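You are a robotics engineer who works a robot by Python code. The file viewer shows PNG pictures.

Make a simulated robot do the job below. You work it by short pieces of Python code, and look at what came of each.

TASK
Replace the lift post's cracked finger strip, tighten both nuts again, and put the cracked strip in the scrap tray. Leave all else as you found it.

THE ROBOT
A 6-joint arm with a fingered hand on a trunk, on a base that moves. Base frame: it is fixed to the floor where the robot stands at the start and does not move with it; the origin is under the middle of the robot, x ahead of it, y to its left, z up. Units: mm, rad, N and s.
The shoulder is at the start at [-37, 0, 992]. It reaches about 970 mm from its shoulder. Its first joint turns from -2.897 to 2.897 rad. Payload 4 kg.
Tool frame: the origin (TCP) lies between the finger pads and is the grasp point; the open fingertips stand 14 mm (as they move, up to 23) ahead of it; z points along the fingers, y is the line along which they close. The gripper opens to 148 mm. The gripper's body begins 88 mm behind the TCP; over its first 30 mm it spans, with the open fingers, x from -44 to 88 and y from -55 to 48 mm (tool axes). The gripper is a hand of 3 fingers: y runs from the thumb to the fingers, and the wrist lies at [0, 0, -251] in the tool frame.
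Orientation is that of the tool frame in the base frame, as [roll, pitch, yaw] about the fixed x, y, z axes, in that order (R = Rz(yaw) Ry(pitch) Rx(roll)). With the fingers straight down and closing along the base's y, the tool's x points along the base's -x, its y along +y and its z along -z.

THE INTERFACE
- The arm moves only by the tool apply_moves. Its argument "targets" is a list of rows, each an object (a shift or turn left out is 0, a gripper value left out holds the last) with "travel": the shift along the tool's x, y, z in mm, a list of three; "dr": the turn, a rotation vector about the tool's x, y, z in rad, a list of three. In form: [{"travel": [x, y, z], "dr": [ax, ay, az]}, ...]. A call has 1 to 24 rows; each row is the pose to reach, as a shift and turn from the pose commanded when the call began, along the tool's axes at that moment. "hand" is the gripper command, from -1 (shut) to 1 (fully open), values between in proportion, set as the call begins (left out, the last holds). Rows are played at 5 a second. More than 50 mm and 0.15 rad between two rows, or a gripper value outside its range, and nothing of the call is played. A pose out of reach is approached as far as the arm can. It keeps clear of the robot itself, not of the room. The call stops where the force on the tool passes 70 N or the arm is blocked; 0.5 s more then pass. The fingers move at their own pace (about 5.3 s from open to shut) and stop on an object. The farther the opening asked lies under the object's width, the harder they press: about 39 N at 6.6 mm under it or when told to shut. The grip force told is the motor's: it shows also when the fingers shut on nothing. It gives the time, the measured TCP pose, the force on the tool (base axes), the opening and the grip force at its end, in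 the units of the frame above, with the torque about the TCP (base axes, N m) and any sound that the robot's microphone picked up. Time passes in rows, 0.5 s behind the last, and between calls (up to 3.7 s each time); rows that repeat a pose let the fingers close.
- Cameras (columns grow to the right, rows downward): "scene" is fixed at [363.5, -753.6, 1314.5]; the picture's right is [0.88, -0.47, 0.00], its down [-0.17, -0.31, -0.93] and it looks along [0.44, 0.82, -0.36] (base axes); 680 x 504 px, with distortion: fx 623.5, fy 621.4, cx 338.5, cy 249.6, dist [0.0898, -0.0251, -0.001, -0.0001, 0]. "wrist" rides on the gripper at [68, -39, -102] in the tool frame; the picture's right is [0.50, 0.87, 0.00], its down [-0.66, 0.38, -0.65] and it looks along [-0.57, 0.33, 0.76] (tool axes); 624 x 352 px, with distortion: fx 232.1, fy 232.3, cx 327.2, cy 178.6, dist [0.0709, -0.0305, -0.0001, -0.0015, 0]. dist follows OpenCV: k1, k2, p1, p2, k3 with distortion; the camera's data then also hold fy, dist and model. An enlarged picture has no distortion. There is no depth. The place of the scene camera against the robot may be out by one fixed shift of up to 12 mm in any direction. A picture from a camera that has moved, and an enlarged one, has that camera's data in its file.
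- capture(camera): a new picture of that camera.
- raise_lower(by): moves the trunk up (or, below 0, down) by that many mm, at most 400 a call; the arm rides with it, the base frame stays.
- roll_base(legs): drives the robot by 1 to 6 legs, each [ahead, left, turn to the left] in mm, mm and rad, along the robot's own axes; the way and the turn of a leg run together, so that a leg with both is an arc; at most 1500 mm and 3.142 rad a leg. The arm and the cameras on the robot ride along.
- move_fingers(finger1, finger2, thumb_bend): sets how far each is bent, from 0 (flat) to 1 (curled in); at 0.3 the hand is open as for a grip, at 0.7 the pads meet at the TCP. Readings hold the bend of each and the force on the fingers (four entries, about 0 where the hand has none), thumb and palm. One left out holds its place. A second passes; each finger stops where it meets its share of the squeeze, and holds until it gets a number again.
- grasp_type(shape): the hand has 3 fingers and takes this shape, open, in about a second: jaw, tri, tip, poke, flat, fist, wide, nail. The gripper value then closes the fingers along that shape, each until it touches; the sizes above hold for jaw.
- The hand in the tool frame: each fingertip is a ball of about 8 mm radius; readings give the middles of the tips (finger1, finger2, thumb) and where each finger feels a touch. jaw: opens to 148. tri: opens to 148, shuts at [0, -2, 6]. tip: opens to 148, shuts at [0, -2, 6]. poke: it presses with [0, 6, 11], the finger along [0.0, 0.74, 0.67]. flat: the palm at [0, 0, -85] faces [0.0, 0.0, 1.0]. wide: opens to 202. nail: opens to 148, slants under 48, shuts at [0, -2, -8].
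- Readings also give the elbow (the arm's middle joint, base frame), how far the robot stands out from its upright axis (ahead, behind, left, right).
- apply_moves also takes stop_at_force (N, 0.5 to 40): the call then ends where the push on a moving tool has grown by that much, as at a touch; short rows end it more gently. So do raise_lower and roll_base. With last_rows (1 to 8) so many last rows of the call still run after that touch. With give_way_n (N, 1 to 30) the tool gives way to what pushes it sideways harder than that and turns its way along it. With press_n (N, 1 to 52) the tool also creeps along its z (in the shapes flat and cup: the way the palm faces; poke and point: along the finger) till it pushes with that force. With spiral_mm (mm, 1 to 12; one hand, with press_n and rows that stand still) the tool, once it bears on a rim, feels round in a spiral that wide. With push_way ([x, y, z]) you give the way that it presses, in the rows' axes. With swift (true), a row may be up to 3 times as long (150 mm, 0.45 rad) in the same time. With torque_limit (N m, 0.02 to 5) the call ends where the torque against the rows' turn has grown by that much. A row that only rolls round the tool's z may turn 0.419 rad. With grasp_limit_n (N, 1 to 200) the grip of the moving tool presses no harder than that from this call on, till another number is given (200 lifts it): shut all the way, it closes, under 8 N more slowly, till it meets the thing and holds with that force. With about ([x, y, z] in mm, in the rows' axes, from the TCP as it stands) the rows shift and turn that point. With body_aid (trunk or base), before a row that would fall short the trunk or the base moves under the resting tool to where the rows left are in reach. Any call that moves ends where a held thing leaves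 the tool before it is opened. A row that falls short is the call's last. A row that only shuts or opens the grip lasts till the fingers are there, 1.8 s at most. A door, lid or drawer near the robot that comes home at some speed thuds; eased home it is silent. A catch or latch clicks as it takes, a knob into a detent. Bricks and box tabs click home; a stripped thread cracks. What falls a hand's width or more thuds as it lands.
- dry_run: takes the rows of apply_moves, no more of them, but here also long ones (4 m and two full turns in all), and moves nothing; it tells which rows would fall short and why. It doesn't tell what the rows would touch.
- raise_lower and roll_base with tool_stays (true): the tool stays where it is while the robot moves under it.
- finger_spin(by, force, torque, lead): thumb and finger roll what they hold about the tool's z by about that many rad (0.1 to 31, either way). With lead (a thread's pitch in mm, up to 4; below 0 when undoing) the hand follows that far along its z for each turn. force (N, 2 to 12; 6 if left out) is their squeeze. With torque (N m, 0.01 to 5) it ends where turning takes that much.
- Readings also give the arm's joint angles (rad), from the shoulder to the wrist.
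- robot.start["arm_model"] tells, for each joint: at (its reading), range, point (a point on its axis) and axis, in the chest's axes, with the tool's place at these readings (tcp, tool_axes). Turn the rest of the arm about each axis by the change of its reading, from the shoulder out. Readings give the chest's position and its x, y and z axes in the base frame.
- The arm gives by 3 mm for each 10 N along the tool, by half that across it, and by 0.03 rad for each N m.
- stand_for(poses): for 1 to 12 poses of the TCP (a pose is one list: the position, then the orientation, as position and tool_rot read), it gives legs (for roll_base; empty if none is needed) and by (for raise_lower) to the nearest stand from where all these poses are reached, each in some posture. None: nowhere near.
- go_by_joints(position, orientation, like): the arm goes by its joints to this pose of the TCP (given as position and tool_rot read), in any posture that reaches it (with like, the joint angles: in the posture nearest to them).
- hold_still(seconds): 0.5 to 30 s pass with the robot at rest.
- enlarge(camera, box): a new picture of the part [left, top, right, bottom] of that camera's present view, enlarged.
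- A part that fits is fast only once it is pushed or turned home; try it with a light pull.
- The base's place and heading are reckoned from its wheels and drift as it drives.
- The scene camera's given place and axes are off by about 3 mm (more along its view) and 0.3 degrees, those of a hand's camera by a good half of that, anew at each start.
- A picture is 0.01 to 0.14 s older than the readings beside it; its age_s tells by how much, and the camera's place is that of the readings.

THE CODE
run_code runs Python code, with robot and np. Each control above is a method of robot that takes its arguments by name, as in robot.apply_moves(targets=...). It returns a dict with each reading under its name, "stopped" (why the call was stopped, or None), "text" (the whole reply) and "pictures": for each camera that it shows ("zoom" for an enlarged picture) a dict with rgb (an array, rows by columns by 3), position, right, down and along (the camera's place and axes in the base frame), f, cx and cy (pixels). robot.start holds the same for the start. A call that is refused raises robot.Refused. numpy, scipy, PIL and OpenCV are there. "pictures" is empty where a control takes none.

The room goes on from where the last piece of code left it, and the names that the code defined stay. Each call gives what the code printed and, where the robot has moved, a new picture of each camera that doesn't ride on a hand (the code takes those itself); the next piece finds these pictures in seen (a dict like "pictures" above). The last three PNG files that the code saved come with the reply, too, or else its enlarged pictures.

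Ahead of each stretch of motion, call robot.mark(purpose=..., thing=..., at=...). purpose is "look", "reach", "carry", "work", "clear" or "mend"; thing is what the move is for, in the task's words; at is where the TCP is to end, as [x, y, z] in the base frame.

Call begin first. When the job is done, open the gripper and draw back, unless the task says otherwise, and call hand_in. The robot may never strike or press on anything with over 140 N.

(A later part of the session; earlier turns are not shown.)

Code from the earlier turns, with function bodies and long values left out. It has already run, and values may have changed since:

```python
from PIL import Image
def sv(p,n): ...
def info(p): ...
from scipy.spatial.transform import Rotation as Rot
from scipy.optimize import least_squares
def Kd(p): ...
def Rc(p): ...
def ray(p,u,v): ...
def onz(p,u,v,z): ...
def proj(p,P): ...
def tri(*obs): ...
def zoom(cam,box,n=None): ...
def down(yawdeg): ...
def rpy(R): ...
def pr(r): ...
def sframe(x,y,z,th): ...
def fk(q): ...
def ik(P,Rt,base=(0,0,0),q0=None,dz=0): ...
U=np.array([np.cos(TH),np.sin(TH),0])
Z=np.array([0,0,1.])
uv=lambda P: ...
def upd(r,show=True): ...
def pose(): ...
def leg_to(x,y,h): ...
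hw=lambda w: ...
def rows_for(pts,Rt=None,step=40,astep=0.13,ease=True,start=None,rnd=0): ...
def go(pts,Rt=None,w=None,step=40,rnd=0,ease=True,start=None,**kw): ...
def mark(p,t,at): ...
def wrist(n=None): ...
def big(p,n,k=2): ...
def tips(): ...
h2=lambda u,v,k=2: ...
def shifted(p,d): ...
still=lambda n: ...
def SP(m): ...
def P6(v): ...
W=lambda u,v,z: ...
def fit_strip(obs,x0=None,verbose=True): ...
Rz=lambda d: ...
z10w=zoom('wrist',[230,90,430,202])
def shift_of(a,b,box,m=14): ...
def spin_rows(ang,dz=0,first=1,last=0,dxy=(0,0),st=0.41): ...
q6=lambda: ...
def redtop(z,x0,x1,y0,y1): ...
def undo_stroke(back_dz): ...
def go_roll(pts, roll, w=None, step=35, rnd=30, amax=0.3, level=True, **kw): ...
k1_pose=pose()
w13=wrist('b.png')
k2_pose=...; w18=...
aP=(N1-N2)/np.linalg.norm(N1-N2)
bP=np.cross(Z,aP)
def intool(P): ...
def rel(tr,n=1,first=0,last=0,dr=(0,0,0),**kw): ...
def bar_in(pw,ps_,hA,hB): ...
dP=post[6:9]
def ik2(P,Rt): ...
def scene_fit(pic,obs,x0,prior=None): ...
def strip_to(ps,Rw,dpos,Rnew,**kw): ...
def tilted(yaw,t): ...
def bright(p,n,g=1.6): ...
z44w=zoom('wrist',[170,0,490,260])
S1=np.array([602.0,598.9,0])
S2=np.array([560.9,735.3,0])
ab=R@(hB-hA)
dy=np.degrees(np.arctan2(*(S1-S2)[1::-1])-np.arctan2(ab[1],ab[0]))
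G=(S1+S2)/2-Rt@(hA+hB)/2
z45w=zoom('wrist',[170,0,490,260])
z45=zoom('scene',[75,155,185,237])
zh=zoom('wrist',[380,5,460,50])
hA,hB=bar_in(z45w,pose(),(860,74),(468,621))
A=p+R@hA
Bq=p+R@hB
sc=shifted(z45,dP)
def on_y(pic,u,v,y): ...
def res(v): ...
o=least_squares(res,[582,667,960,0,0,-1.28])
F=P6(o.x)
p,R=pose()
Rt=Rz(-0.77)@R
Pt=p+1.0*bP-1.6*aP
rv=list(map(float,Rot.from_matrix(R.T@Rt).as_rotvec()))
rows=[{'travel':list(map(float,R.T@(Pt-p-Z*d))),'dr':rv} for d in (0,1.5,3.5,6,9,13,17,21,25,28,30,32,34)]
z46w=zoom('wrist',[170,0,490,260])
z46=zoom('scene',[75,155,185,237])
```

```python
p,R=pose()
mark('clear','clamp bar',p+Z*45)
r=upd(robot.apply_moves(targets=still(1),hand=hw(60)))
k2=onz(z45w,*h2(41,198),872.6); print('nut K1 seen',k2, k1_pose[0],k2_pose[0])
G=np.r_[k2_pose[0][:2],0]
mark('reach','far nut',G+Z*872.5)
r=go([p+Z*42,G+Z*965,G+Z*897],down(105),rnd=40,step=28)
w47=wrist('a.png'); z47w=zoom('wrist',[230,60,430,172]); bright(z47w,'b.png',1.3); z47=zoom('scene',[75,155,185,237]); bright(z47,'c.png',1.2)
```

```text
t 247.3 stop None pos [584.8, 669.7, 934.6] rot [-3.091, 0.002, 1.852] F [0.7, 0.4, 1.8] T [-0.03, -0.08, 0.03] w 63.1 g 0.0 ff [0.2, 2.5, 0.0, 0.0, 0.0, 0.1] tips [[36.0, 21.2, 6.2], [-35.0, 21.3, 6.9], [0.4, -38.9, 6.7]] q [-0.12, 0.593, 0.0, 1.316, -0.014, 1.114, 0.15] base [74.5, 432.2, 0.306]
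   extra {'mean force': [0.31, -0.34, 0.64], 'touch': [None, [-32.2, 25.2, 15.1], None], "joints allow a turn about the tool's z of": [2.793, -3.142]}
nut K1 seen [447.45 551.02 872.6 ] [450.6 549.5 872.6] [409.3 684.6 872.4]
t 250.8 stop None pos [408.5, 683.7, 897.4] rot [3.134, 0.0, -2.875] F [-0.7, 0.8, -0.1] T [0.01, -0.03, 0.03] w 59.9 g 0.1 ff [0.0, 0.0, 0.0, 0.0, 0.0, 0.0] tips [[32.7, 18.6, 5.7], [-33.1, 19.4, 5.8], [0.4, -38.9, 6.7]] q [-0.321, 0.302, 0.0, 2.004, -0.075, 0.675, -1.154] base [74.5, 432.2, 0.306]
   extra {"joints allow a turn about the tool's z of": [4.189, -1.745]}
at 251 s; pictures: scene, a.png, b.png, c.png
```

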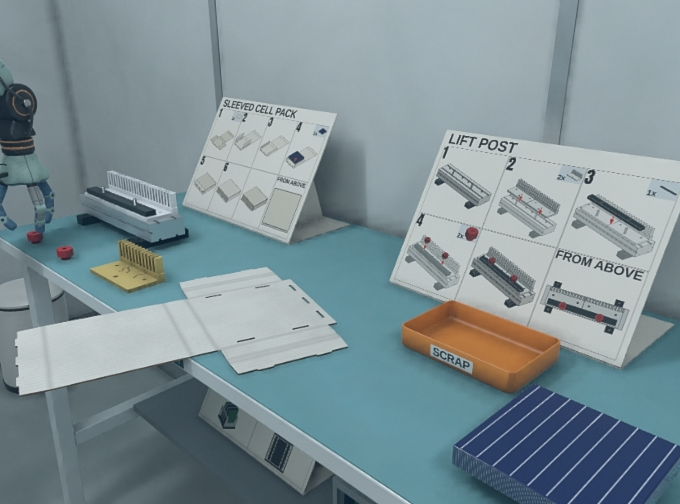

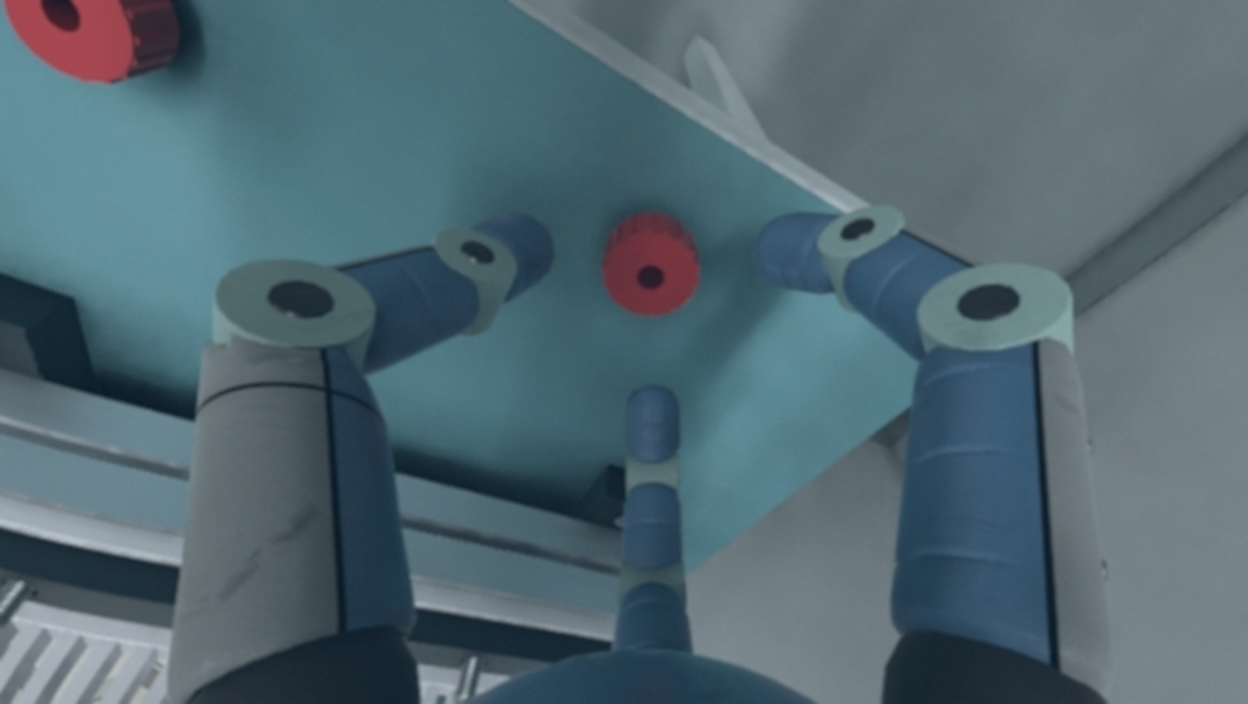

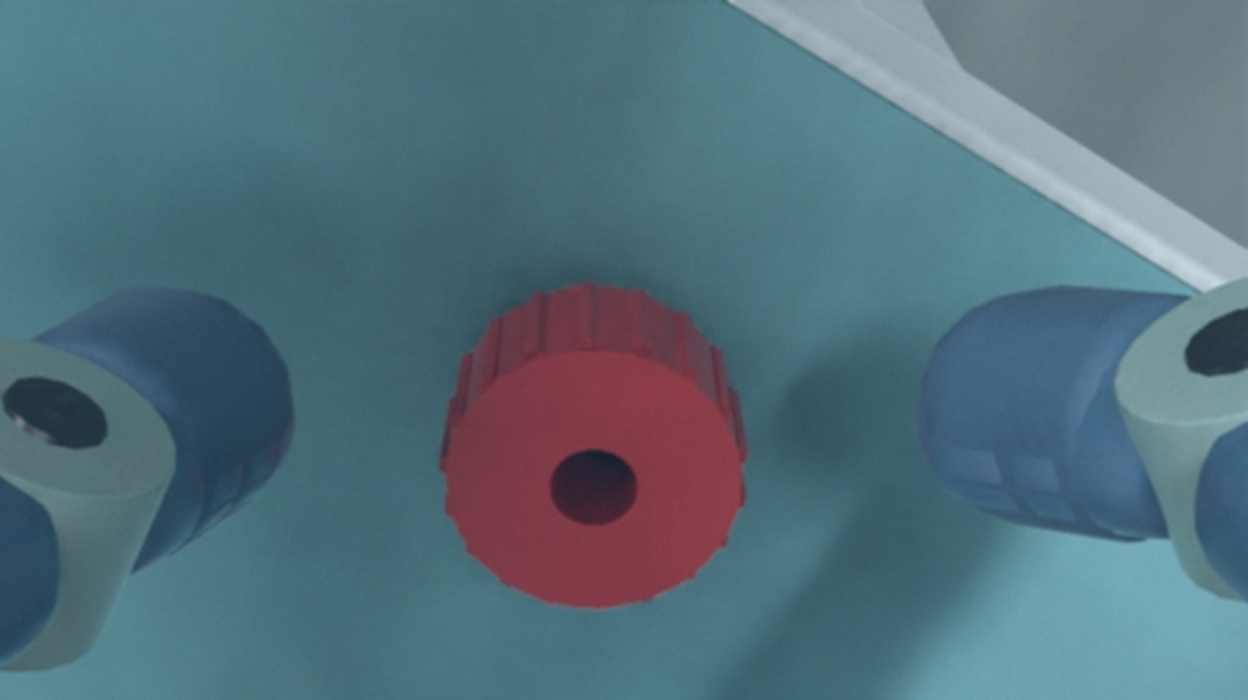

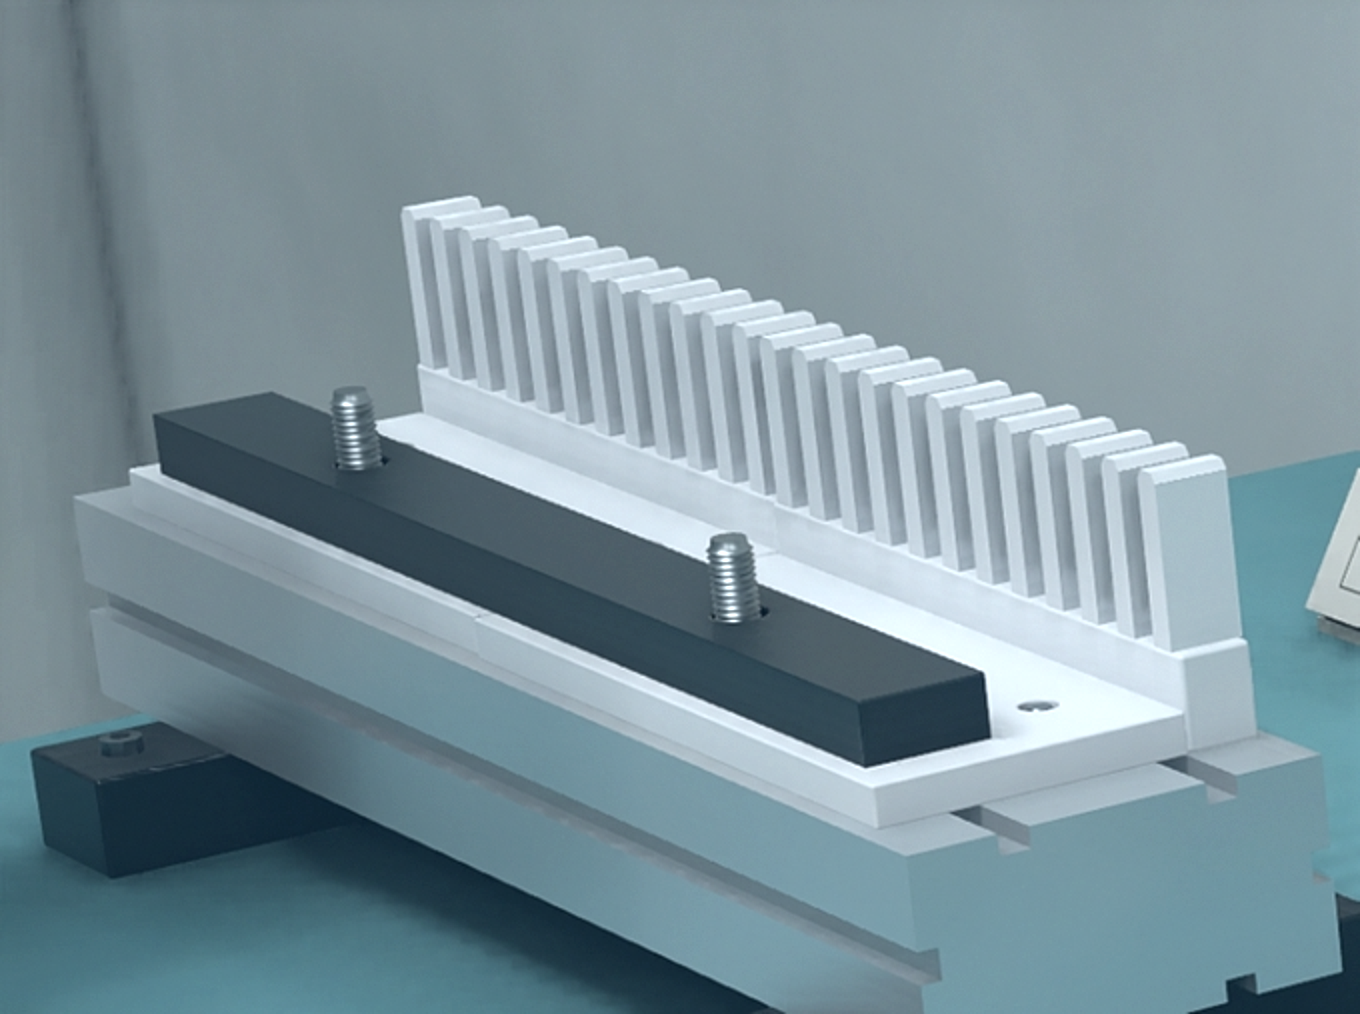

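```python
b1=k1_pose[1].T@(onz(w13,*h2(651,329),872.6)-k1_pose[0]); b2=k2_pose[1].T@(onz(w18,*h2(648,324),872.6)-k2_pose[0]); print(b1,b2)
n=onz(z47w,*h2(594,486),872.6); print(n,intool(n))
G=np.r_[n[:2],0]
r=go([G+Z*885,G+Z*872.3],down(105),w=42,step=8)
z48w=zoom('wrist',[230,90,430,202])
r=upd(robot.apply_moves(targets=still(2),hand=-1,grasp_limit_n=10))
z49w=zoom('wrist',[230,90,430,202]); nut_grip_pose=pose()
if r['gripper_width']>20 and r['grasp_force']>4:
    mark('carry','far nut',S2+Z*957)
    p,R=pose()
    r=go([p+Z*115,S2+Z*1000-U*25,S2+Z*992],down(190),rnd=50,step=26)
    z50w=zoom('wrist',[230,90,430,202]); z50=zoom('wrist',[170,0,490,230]); bright(z50,'b.png',1.3); z50s=zoom('scene',[60,135,170,217],'c.png')
    Image.fromarray(np.hstack([z48w['rgb'],z49w['rgb'],z50w['rgb']])).save('a.png')
```

```text
[ 1.31 -2.76  0.01] [ 3.14 -3.78 -0.19]
[406.24 681.67 872.6 ] [ 2.71 -1.55 24.79]
t 252.1 stop None pos [404.4, 682.0, 870.4] rot [-3.139, -0.003, -2.884] F [-1.0, 0.2, 0.8] T [0.02, -0.02, 0.0] w 40.9 g 0.2 ff [0.0, 0.1, 0.1, 0.2, 0.0, 0.1] tips [[25.1, 14.7, 4.8], [-24.2, 15.5, 5.2], [0.2, -28.7, 6.0]] q [-0.321, 0.349, 0.0, 2.023, -0.098, 0.614, -1.124] base [74.5, 432.2, 0.306]
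   extra {"joints allow a turn about the tool's z of": [4.014, -1.745]}
t 253.4 stop None pos [404.4, 682.0, 870.5] rot [-3.139, -0.003, -2.884] F [0.1, -0.6, 0.1] T [0.0, 0.0, -0.02] w 24.0 g 6.8 ff [6.3, 6.7, 0.0, 0.0, 6.4, 0.0] tips [[17.7, 10.6, 6.0], [-17.8, 10.5, 5.6], [0.2, -18.8, 5.7]] q [-0.321, 0.349, 0.0, 2.023, -0.096, 0.614, -1.126] base [74.5, 432.2, 0.306]
   extra {'mean force': [0.02, -0.15, 0.01], 'touch': [[12.9, 8.1, 5.5], [-12.7, 7.2, 6.2], [0.2, -14.4, 6.1]], "joints allow a turn about the tool's z of": [4.014, -1.745]}
t 257.0 stop None pos [561.8, 735.8, 992.4] rot [-3.138, 0.0, -1.399] F [-0.1, -0.4, -1.1] T [0.04, 0.0, 0.01] w 24.8 g 6.7 ff [6.6, 6.5, 0.1, 0.0, 6.7, 0.0] tips [[18.0, 9.5, 4.8], [-17.8, 10.5, 5.6], [-0.4, -20.2, 5.8]] q [-0.25, 0.532, 0.0, 1.262, -0.047, 1.182, -2.744] base [74.5, 432.2, 0.306]
   extra {'touch': [[12.7, 7.9, 5.1], [-12.7, 6.4, 6.7], [-0.2, -13.7, 6.5]], "joints allow a turn about the tool's z of": [5.76, -0.175]}
at 257 s; pictures: scene, b.png, c.png, a.png
```

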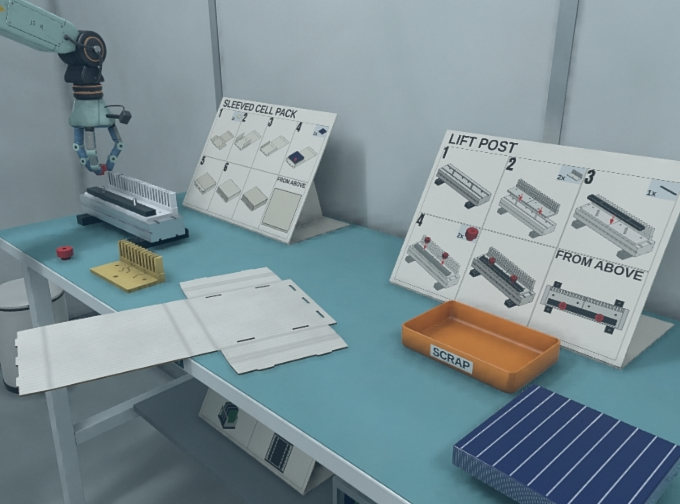

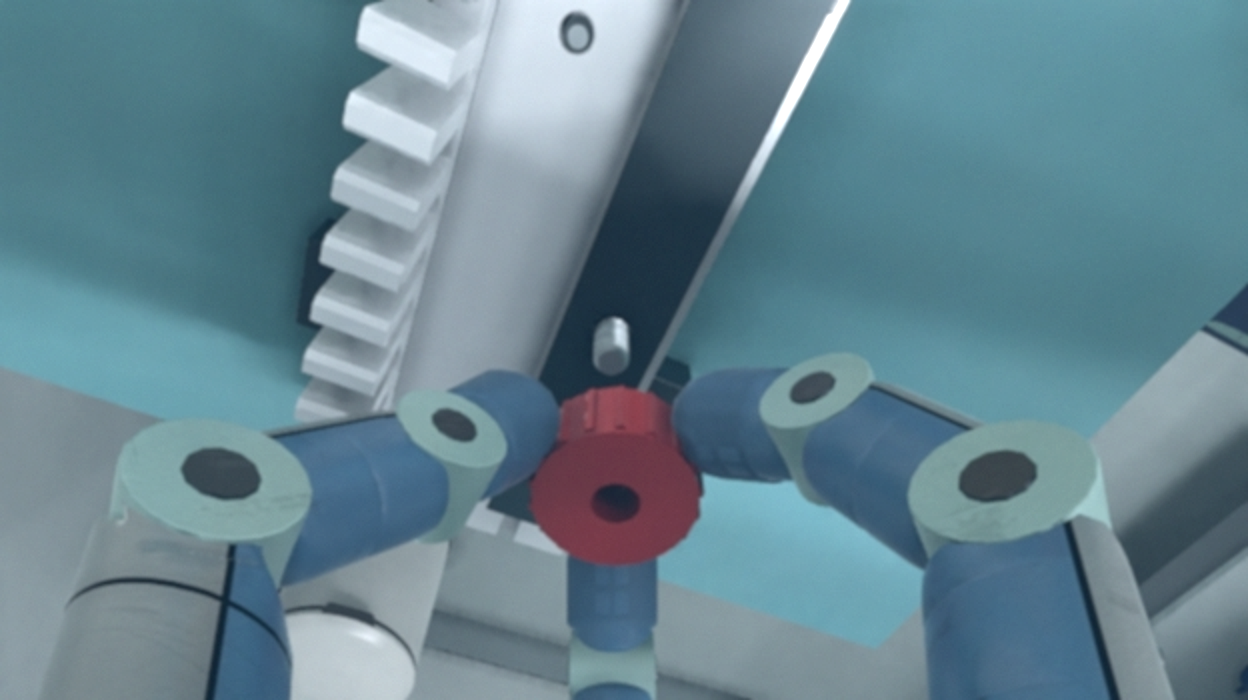

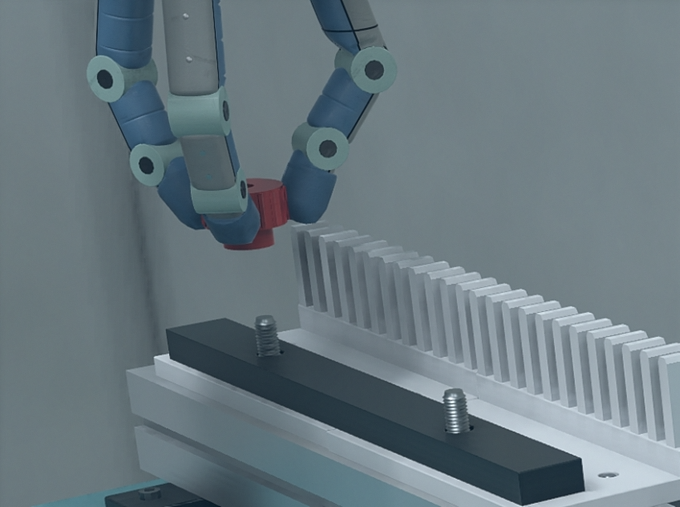

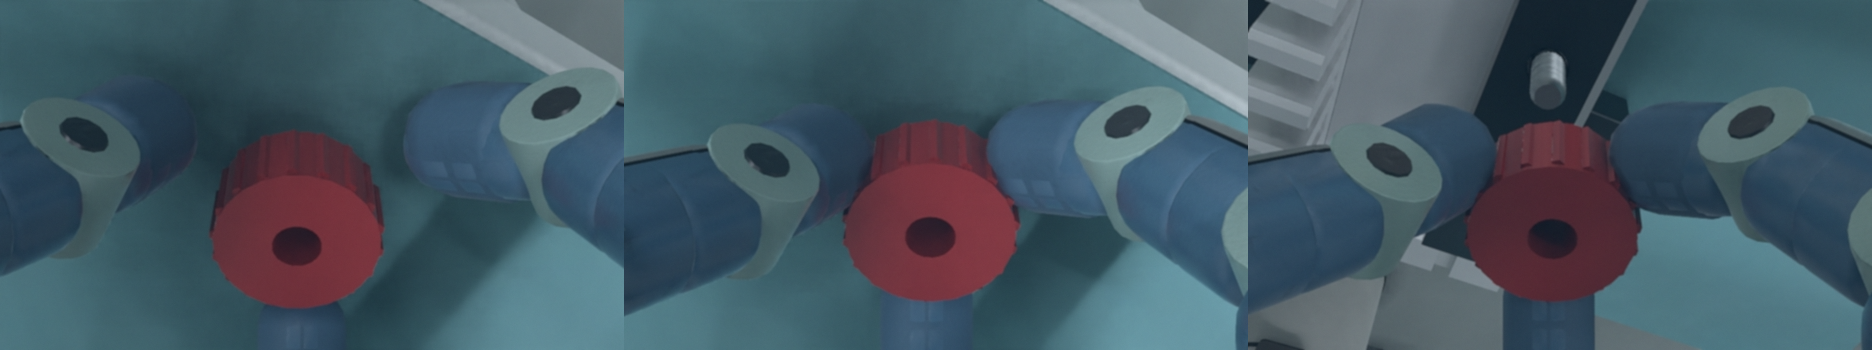

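```python
def nut_offset(zw,nut_px,stud_px,zs,nb_px,st_px,Sy):
    p,R=pose(); sc=shifted(zs,dP)
    nb=on_y(sc,*nb_px,Sy); st=on_y(sc,*st_px,Sy); print('scene nut bottom',nb,'stud top',st,'lateral stud-nut',(st-nb)[0].round(2),'gap',(nb-st)[2].round(2))
    for top in (1.0,2.0,3.0):
        n=onz(zw,*nut_px,p[2]+top); s=onz(zw,*stud_px,p[2]+top-21.6-(nb-st)[2]); d=s-n
        print(top,'nut',intool(n),'stud',s,'d',d,'lat',(d[0]-d[1]*(st[0]-377)/(Sy+756)).round(2))
    return (nb-st)[2]
gap=nut_offset(z50w,(305,239),(300,94),z50s,(249,244),(265,319),735.3)
p,R=pose()
for top in (0,1,2,3): print(top,np.linalg.norm(onz(z50w,220,232,p[2]+top)-onz(z50w,389,232,p[2]+top)))
print(np.linalg.norm(onz(z10w,*h2(419,478),952.2)-onz(z10w,*h2(756,478),952.2)))
bright(z50w,'a.png',1.5)
Image.fromarray(z50s['rgb'][160:380,150:380]).resize((920,880),Image.BICUBIC).save('b.png')
```

```text
scene nut bottom [558.53 735.3  971.83] stud top [560.54 735.3  942.88] lateral stud-nut 2.01 gap 28.95
1.0 nut [-0.62 -0.14 -1.  ] stud [564.04 735.77 942.85] d [  2.2   -0.67 -50.55] lat 2.29
2.0 nut [ 0.05 -0.53 -2.  ] stud [564.35 735.38 943.85] d [  2.02  -0.46 -50.55] lat 2.08
3.0 nut [ 0.72 -0.92 -3.  ] stud [564.67 734.99 944.85] d [  1.84  -0.26 -50.55] lat 1.88
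0 29.370792385961842
1 29.08142497329227
2 28.79205756062278
3 28.50269014795312
29.437519324251557
at 257 s; pictures: a.png, b.png
```

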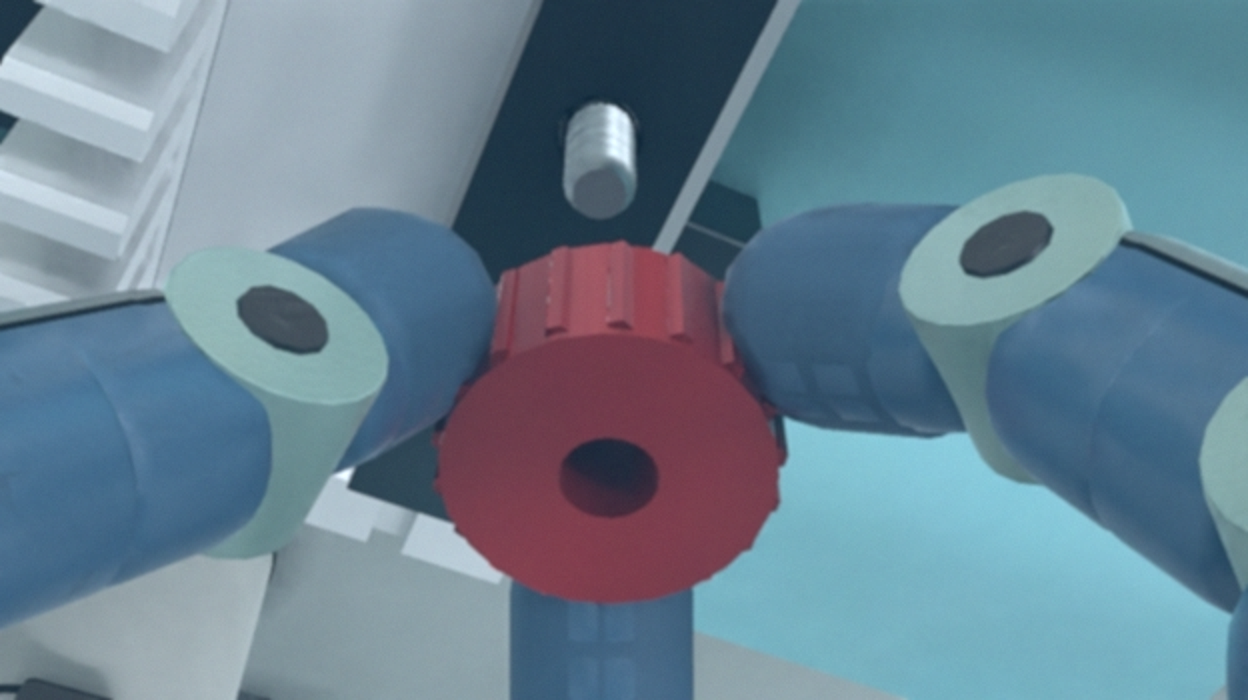

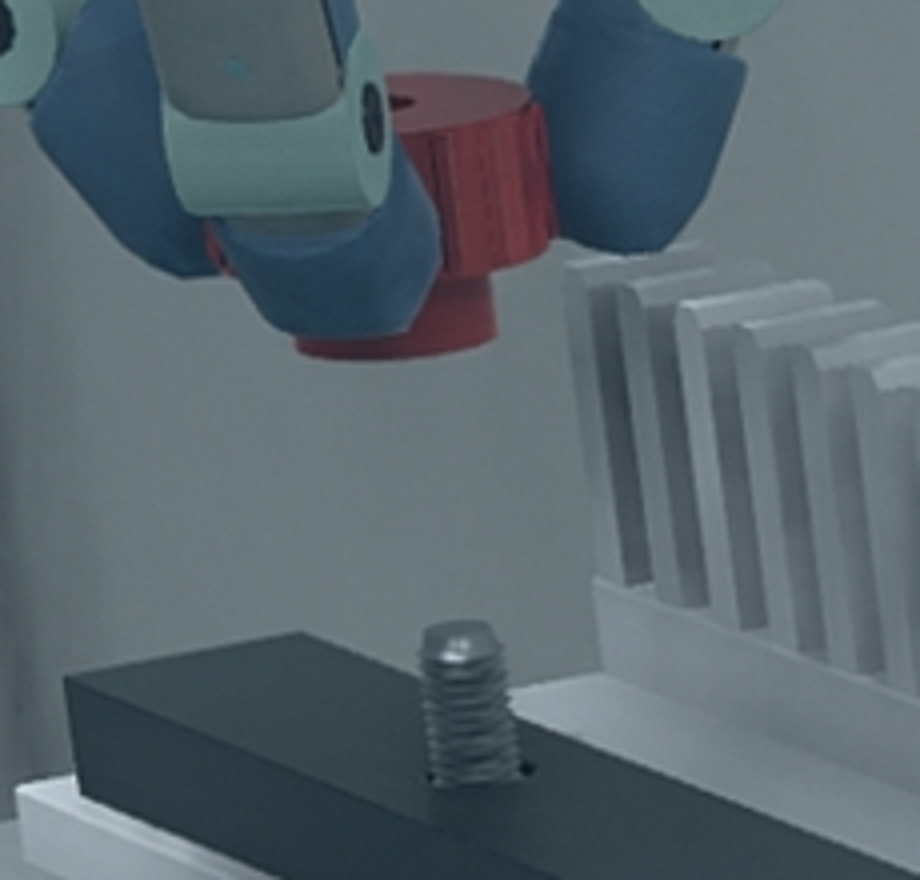

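```python
p,R=pose(); p50=p.copy()
ref50=onz(z50,*h2(577,33),918.2); stud50=onz(z50w,299.8,96.3,943.85)
r=go([p+np.array([1.9,0,-26])],down(190),step=7)
z51w=zoom('wrist',[230,90,430,202]); z51=zoom('wrist',[170,0,490,230]); bright(z51,'a.png',1.3); z51s=zoom('scene',[60,135,170,217])
Image.fromarray(z51s['rgb'][160:380,150:380]).resize((920,880),Image.BICUBIC).save('b.png')
```

```text
t 258.2 stop None pos [564.3, 735.5, 966.9] rot [3.142, 0.004, -1.391] F [1.0, 0.1, -0.6] T [0.01, -0.01, 0.03] w 24.8 g 7.4 ff [6.6, 6.5, 0.1, 0.0, 6.6, 0.0] tips [[18.0, 9.5, 4.8], [-17.8, 10.5, 5.6], [-0.4, -20.2, 5.8]] q [-0.243, 0.562, 0.0, 1.283, -0.042, 1.131, -2.756] base [74.5, 432.2, 0.306]
   extra {'touch': [[12.7, 7.9, 5.4], [-13.1, 6.6, 6.2], [0.6, -14.3, 6.7]], "joints allow a turn about the tool's z of": [5.76, -0.175]}
at 258 s; pictures: scene, a.png, b.png
```

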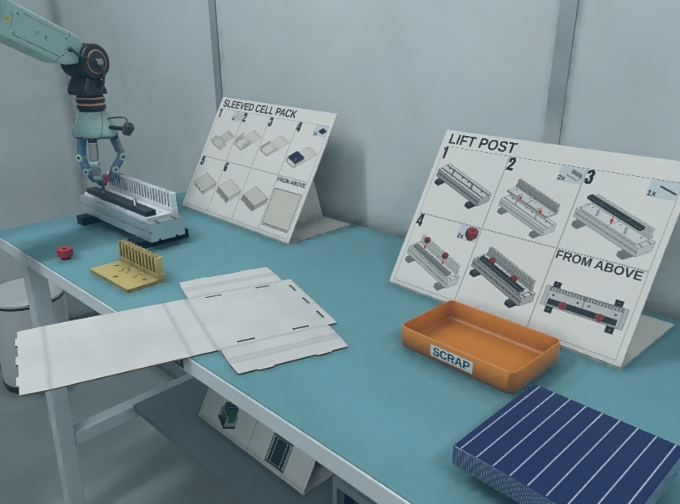

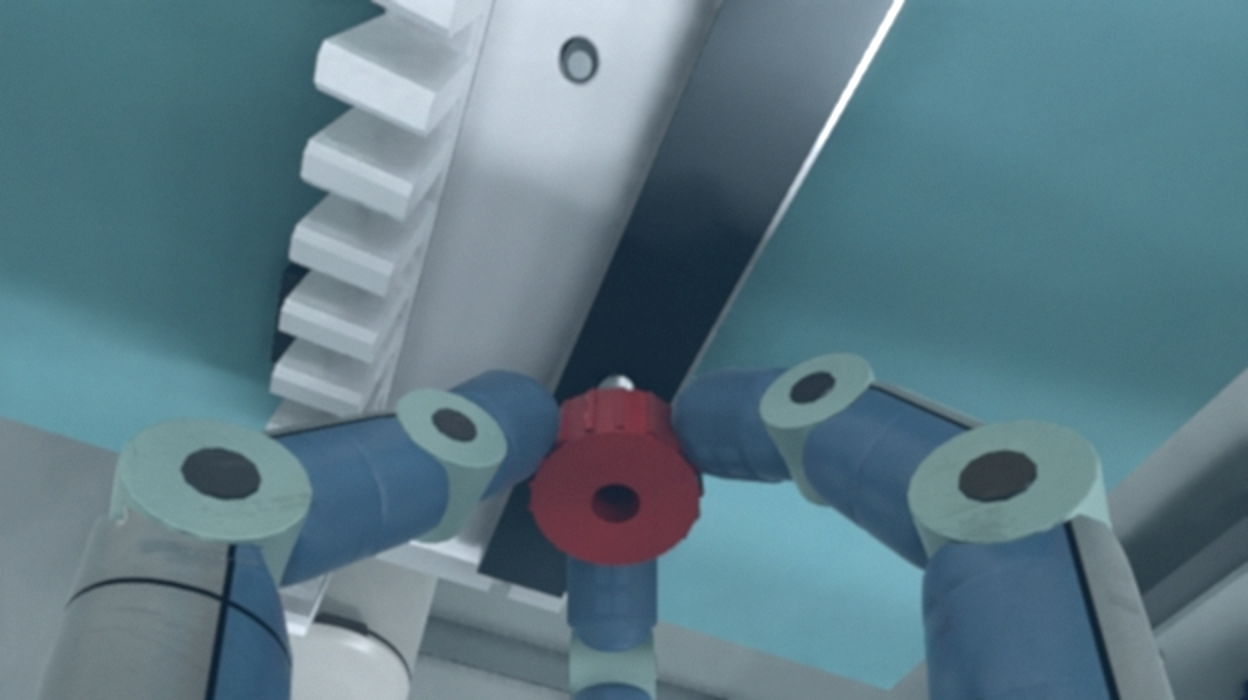

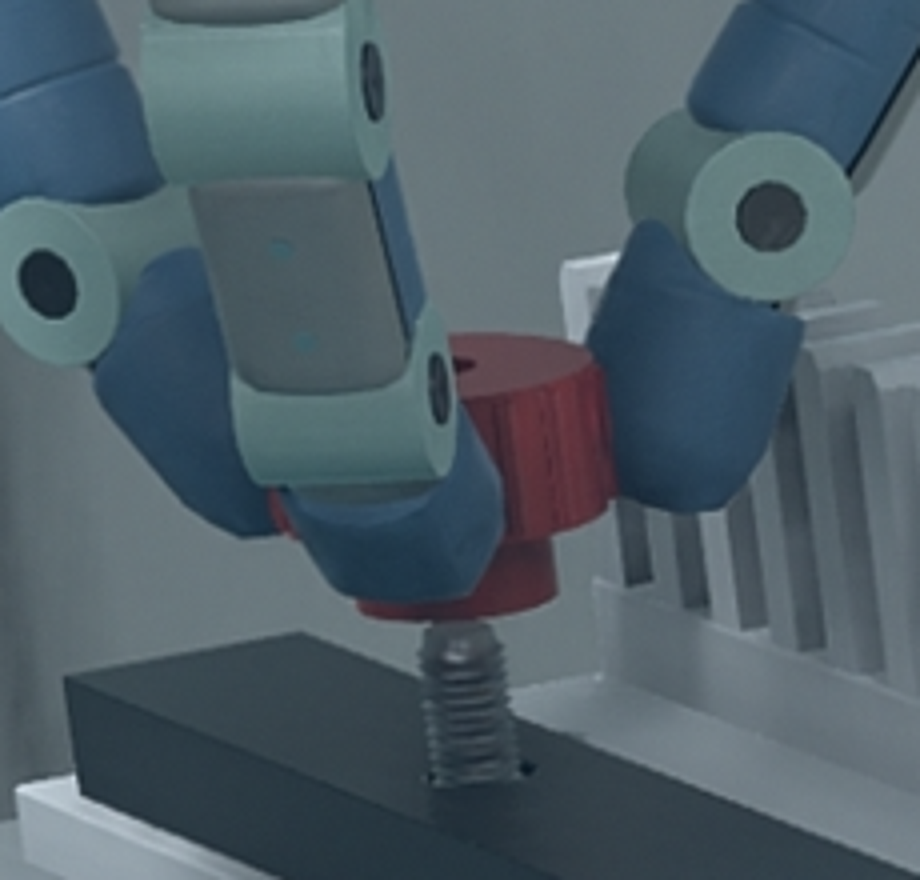

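```python
p,R=pose()
ref=onz(z51,*h2(579,60),918.2); d=(stud50+ref-ref50)-onz(z51w,304.5,239,p[2]+2); print(d)
dxy=np.r_[np.clip(d[:2]*0.6,-1,1),0]
r=go([p+dxy-Z*1.5,p+dxy-Z*14],step=1.5,ease=False,stop_at_force=3)
z52w=zoom('wrist',[230,90,430,202]); bright(z52w,'a.png',1.3); z52s=zoom('scene',[60,135,170,217])
Image.fromarray(z52s['rgb'][160:380,150:380]).resize((920,880),Image.BICUBIC).save('b.png'); print(redtop(z52s,240,300,200,380))
```

```text
[ -0.81   0.75 -25.05]
t 261.0 stop stopped in row 10: the force on the tool changed by as much as was asked; the commanded pose now lies on the row's line, as far along as the tool got pos [562.1, 735.9, 954.1] rot [-3.14, 0.004, -1.391] F [1.5, 0.3, 0.6] T [0.02, -0.01, 0.02] w 25.1 g 9.2 ff [8.2, 8.6, 0.0, 0.1, 10.2, 0.0] tips [[18.0, 9.5, 4.8], [-17.8, 9.7, 6.4], [-0.1, -19.3, 5.9]] q [-0.244, 0.572, 0.0, 1.3, -0.042, 1.103, -2.752] base [74.5, 432.2, 0.306]
   extra {'touch': [[13.1, 7.1, 4.7], [-12.8, 7.4, 6.2], [0.0, -13.9, 6.1]], "joints allow a turn about the tool's z of": [5.76, -0.175], 'stopped in row 10': "the force on the tool changed by as much as was asked; the commanded pose now lies on the row's line, as far along as the tool got"}
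(286, 344)
at 261 s; pictures: scene, a.png, b.png
```

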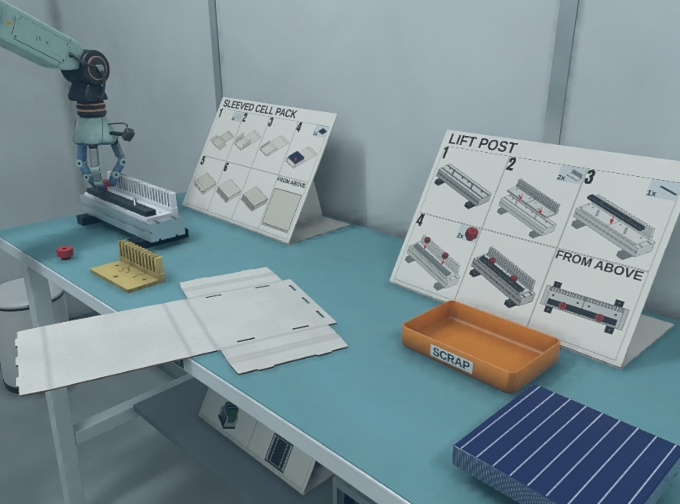

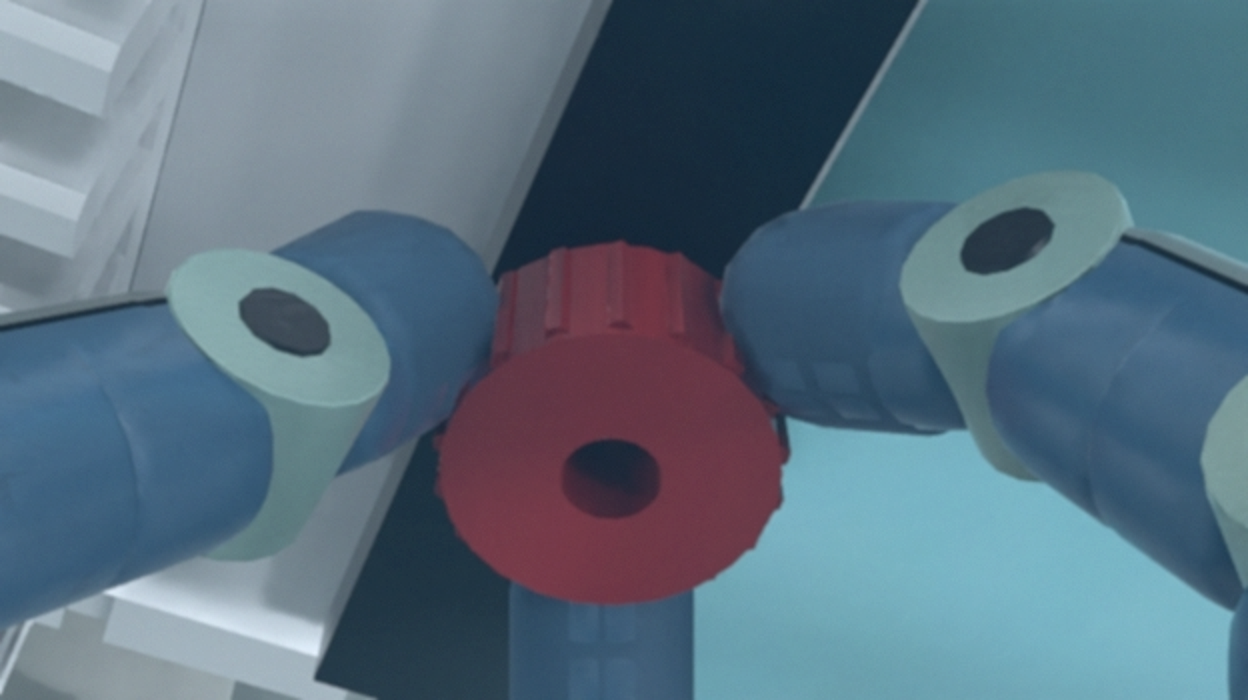

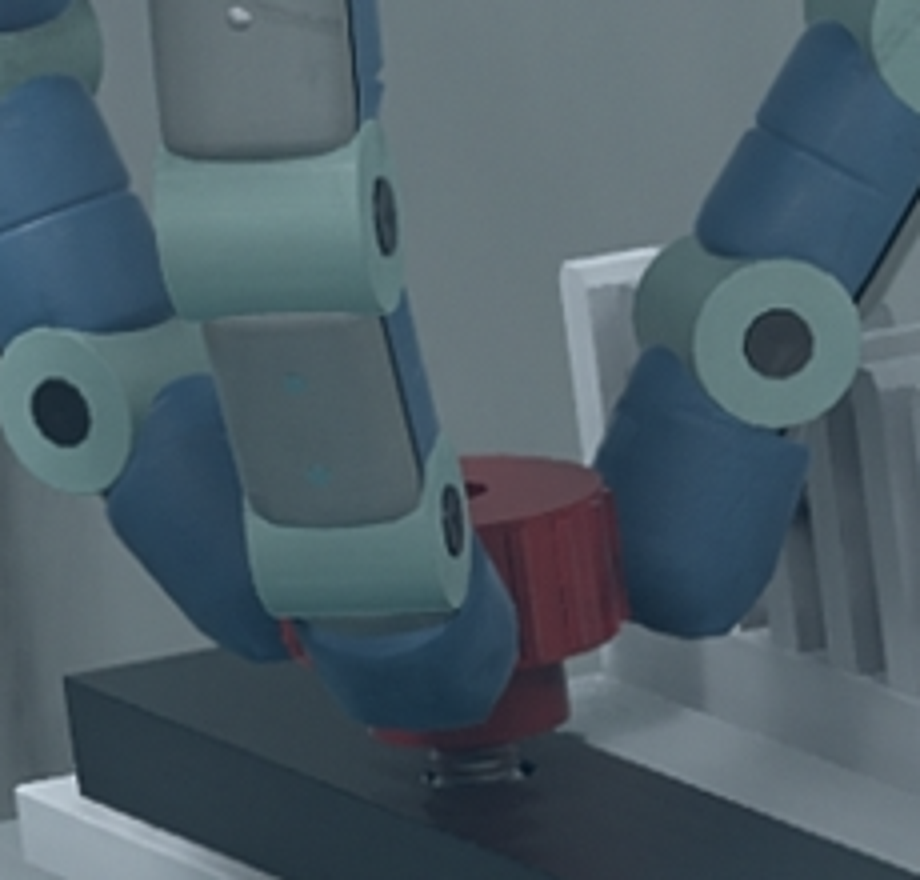

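```python
mark('work','far nut',S2+Z*950)
r=upd(robot.apply_moves(targets=spin_rows(5.55,1.7,first=0,st=0.35),torque_limit=0.2))
za=zoom('scene',[60,135,170,217]); print(redtop(za,240,300,200,380))
def crop(z,b=(150,160,380,380),k=3): return np.array(Image.fromarray(z['rgb'][b[1]:b[3],b[0]:b[2]]).resize(((b[2]-b[0])*k,(b[3]-b[1])*k),Image.BICUBIC))
Image.fromarray(np.hstack([crop(z52s),crop(za)])).save('a.png')
```

```text
t 264.5 stop None pos [562.6, 737.6, 953.2] rot [-3.135, 0.002, -0.662] F [0.9, 2.0, 4.2] T [0.03, -0.04, 0.04] w 24.1 g 9.6 ff [8.3, 9.2, 0.0, 0.1, 11.7, 0.0] tips [[18.0, 9.5, 4.8], [-16.2, 9.4, 5.1], [0.1, -19.7, 6.5]] q [-0.243, 0.571, 0.0, 1.306, -0.04, 1.098, 2.798] base [74.5, 432.2, 0.306]
   extra {'touch': [[12.7, 6.5, 5.0], [-12.7, 6.4, 6.3], [0.3, -14.3, 5.9]], "joints allow a turn about the tool's z of": [0.175, -5.76]}
(279, 348)
at 265 s; pictures: scene, a.png
```

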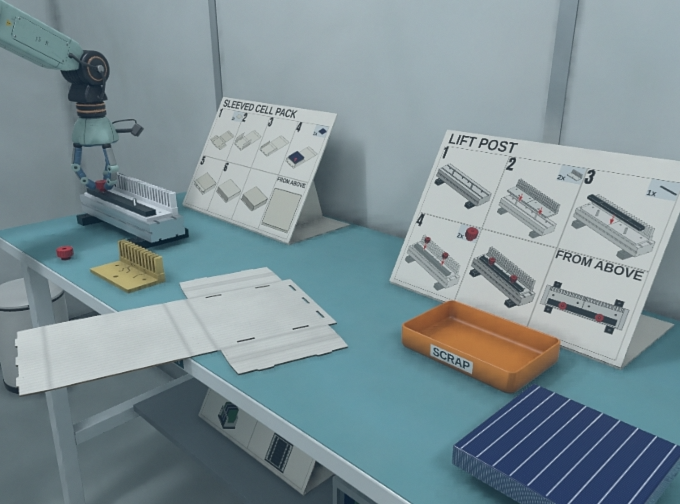

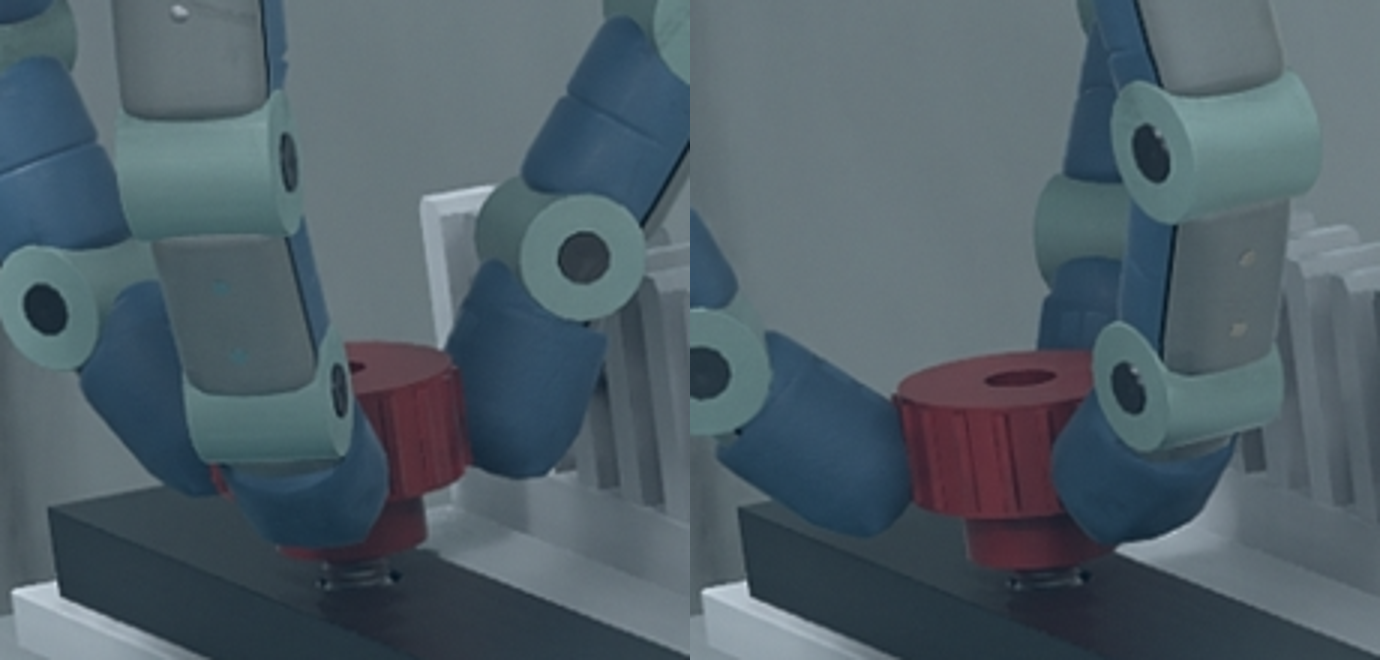

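```python
def back_stroke(d=(0,0,0)):
    p,R=pose(); t=R.T@np.array(d,float); ang=-2.8-q6()
    rows=spin_rows(ang,0,first=1)
    rows=[{'travel':[float(x) for x in t],'dr':rw['dr']} for rw in rows]
    if np.any(t): rows=still(1)+rows
    return upd(robot.apply_moves(targets=rows,hand=hw(38)),False)
ims=[]
for i in range(4):
    back_stroke((0.2,0.5,1.3) if i==0 else (0,0,0))
    r=upd(robot.apply_moves(targets=spin_rows(5.6,1.12,first=1,st=0.41 if i<2 else 0.25),hand=-1,grasp_limit_n=9,torque_limit=0.15),False)
    z=zoom('scene',[60,135,170,217]); ims.append(crop(z,k=2))
    print(r['time_s'],r['stopped'],r['position'],r['contact_force'],r['torque'],q6(),r['grasp_force'],redtop(z,240,300,200,380),{k:v for k,v in r.items() if 'sound' in k})
    if r['stopped']: break
Image.fromarray(np.hstack(ims)).save('a.png'); print(r['text'])
z53w=zoom('wrist',[230,90,430,202]); bright(z53w,'b.png',1.3); z53s=z
```

```text
273.4 None [561.9, 736.1, 952.2] [0.6, 2.4, -0.5] [0.0, -0.02, 0.03] 2.805 9.2 (282, 352) {}
281.8 None [561.6, 735.5, 950.9] [0.3, -0.2, 0.0] [0.01, -0.02, 0.0] 2.796 6.5 (287, 354) {}
291.7 None [563.6, 736.1, 949.4] [0.1, -0.1, 0.0] [0.01, -0.01, 0.02] 2.798 9.0 (288, 357) {}
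301.1 stopped in row 19: the torque grew by the amount asked; the commanded pose is now the measured one [563.4, 736.5, 949.5] [-0.7, 1.5, 0.0] [0.13, -0.24, -0.04] 1.215 8.5 (299, 356) {}
time_s: 301.1
position: [563.4, 736.5, 949.5]
tool_rot: [3.135, 0.001, 0.928]
contact_force: [-0.7, 1.5, 0.0]
torque: [0.13, -0.24, -0.04]
gripper_width: 26.6
grasp_force: 8.5
shape: tip
bend: [0.64, 0.63, 0.63]
finger forces: [20.7, 9.1, 0.1, 0.1, 6.8, 0.0]
fingertips: [[17.5, 9.2, 5.9], [-18.3, 10.7, 5.6], [0.0, -20.2, 4.5]]
touch: [[11.6, 6.1, 6.0], [-13.6, 9.0, 6.2], [0.6, -13.4, 5.3]]
joint angles: [-0.248, 0.578, 0.0, 1.304, -0.051, 1.094, 1.215]
elbow: [287.0, 562.1, 1326.2]
joints allow a turn about the tool's z of: [1.745, -4.189]
trunk travel left (down, up): [-227.0, 90.0]
robot x, y, heading: [74.5, 432.2, 0.306]
stands out: [617.0, 302.0, 331.0, 260.0]
chest position: [15.2, 415.1, 1080.0]
chest axes: [[0.94, 0.2972, -0.1677], [-0.3015, 0.9535, -0.0001], [0.1599, 0.0506, 0.9858]]
stopped in row 19: the torque grew by the amount asked; the commanded pose is now the measured one
at 301 s; pictures: scene, a.png, b.png
```

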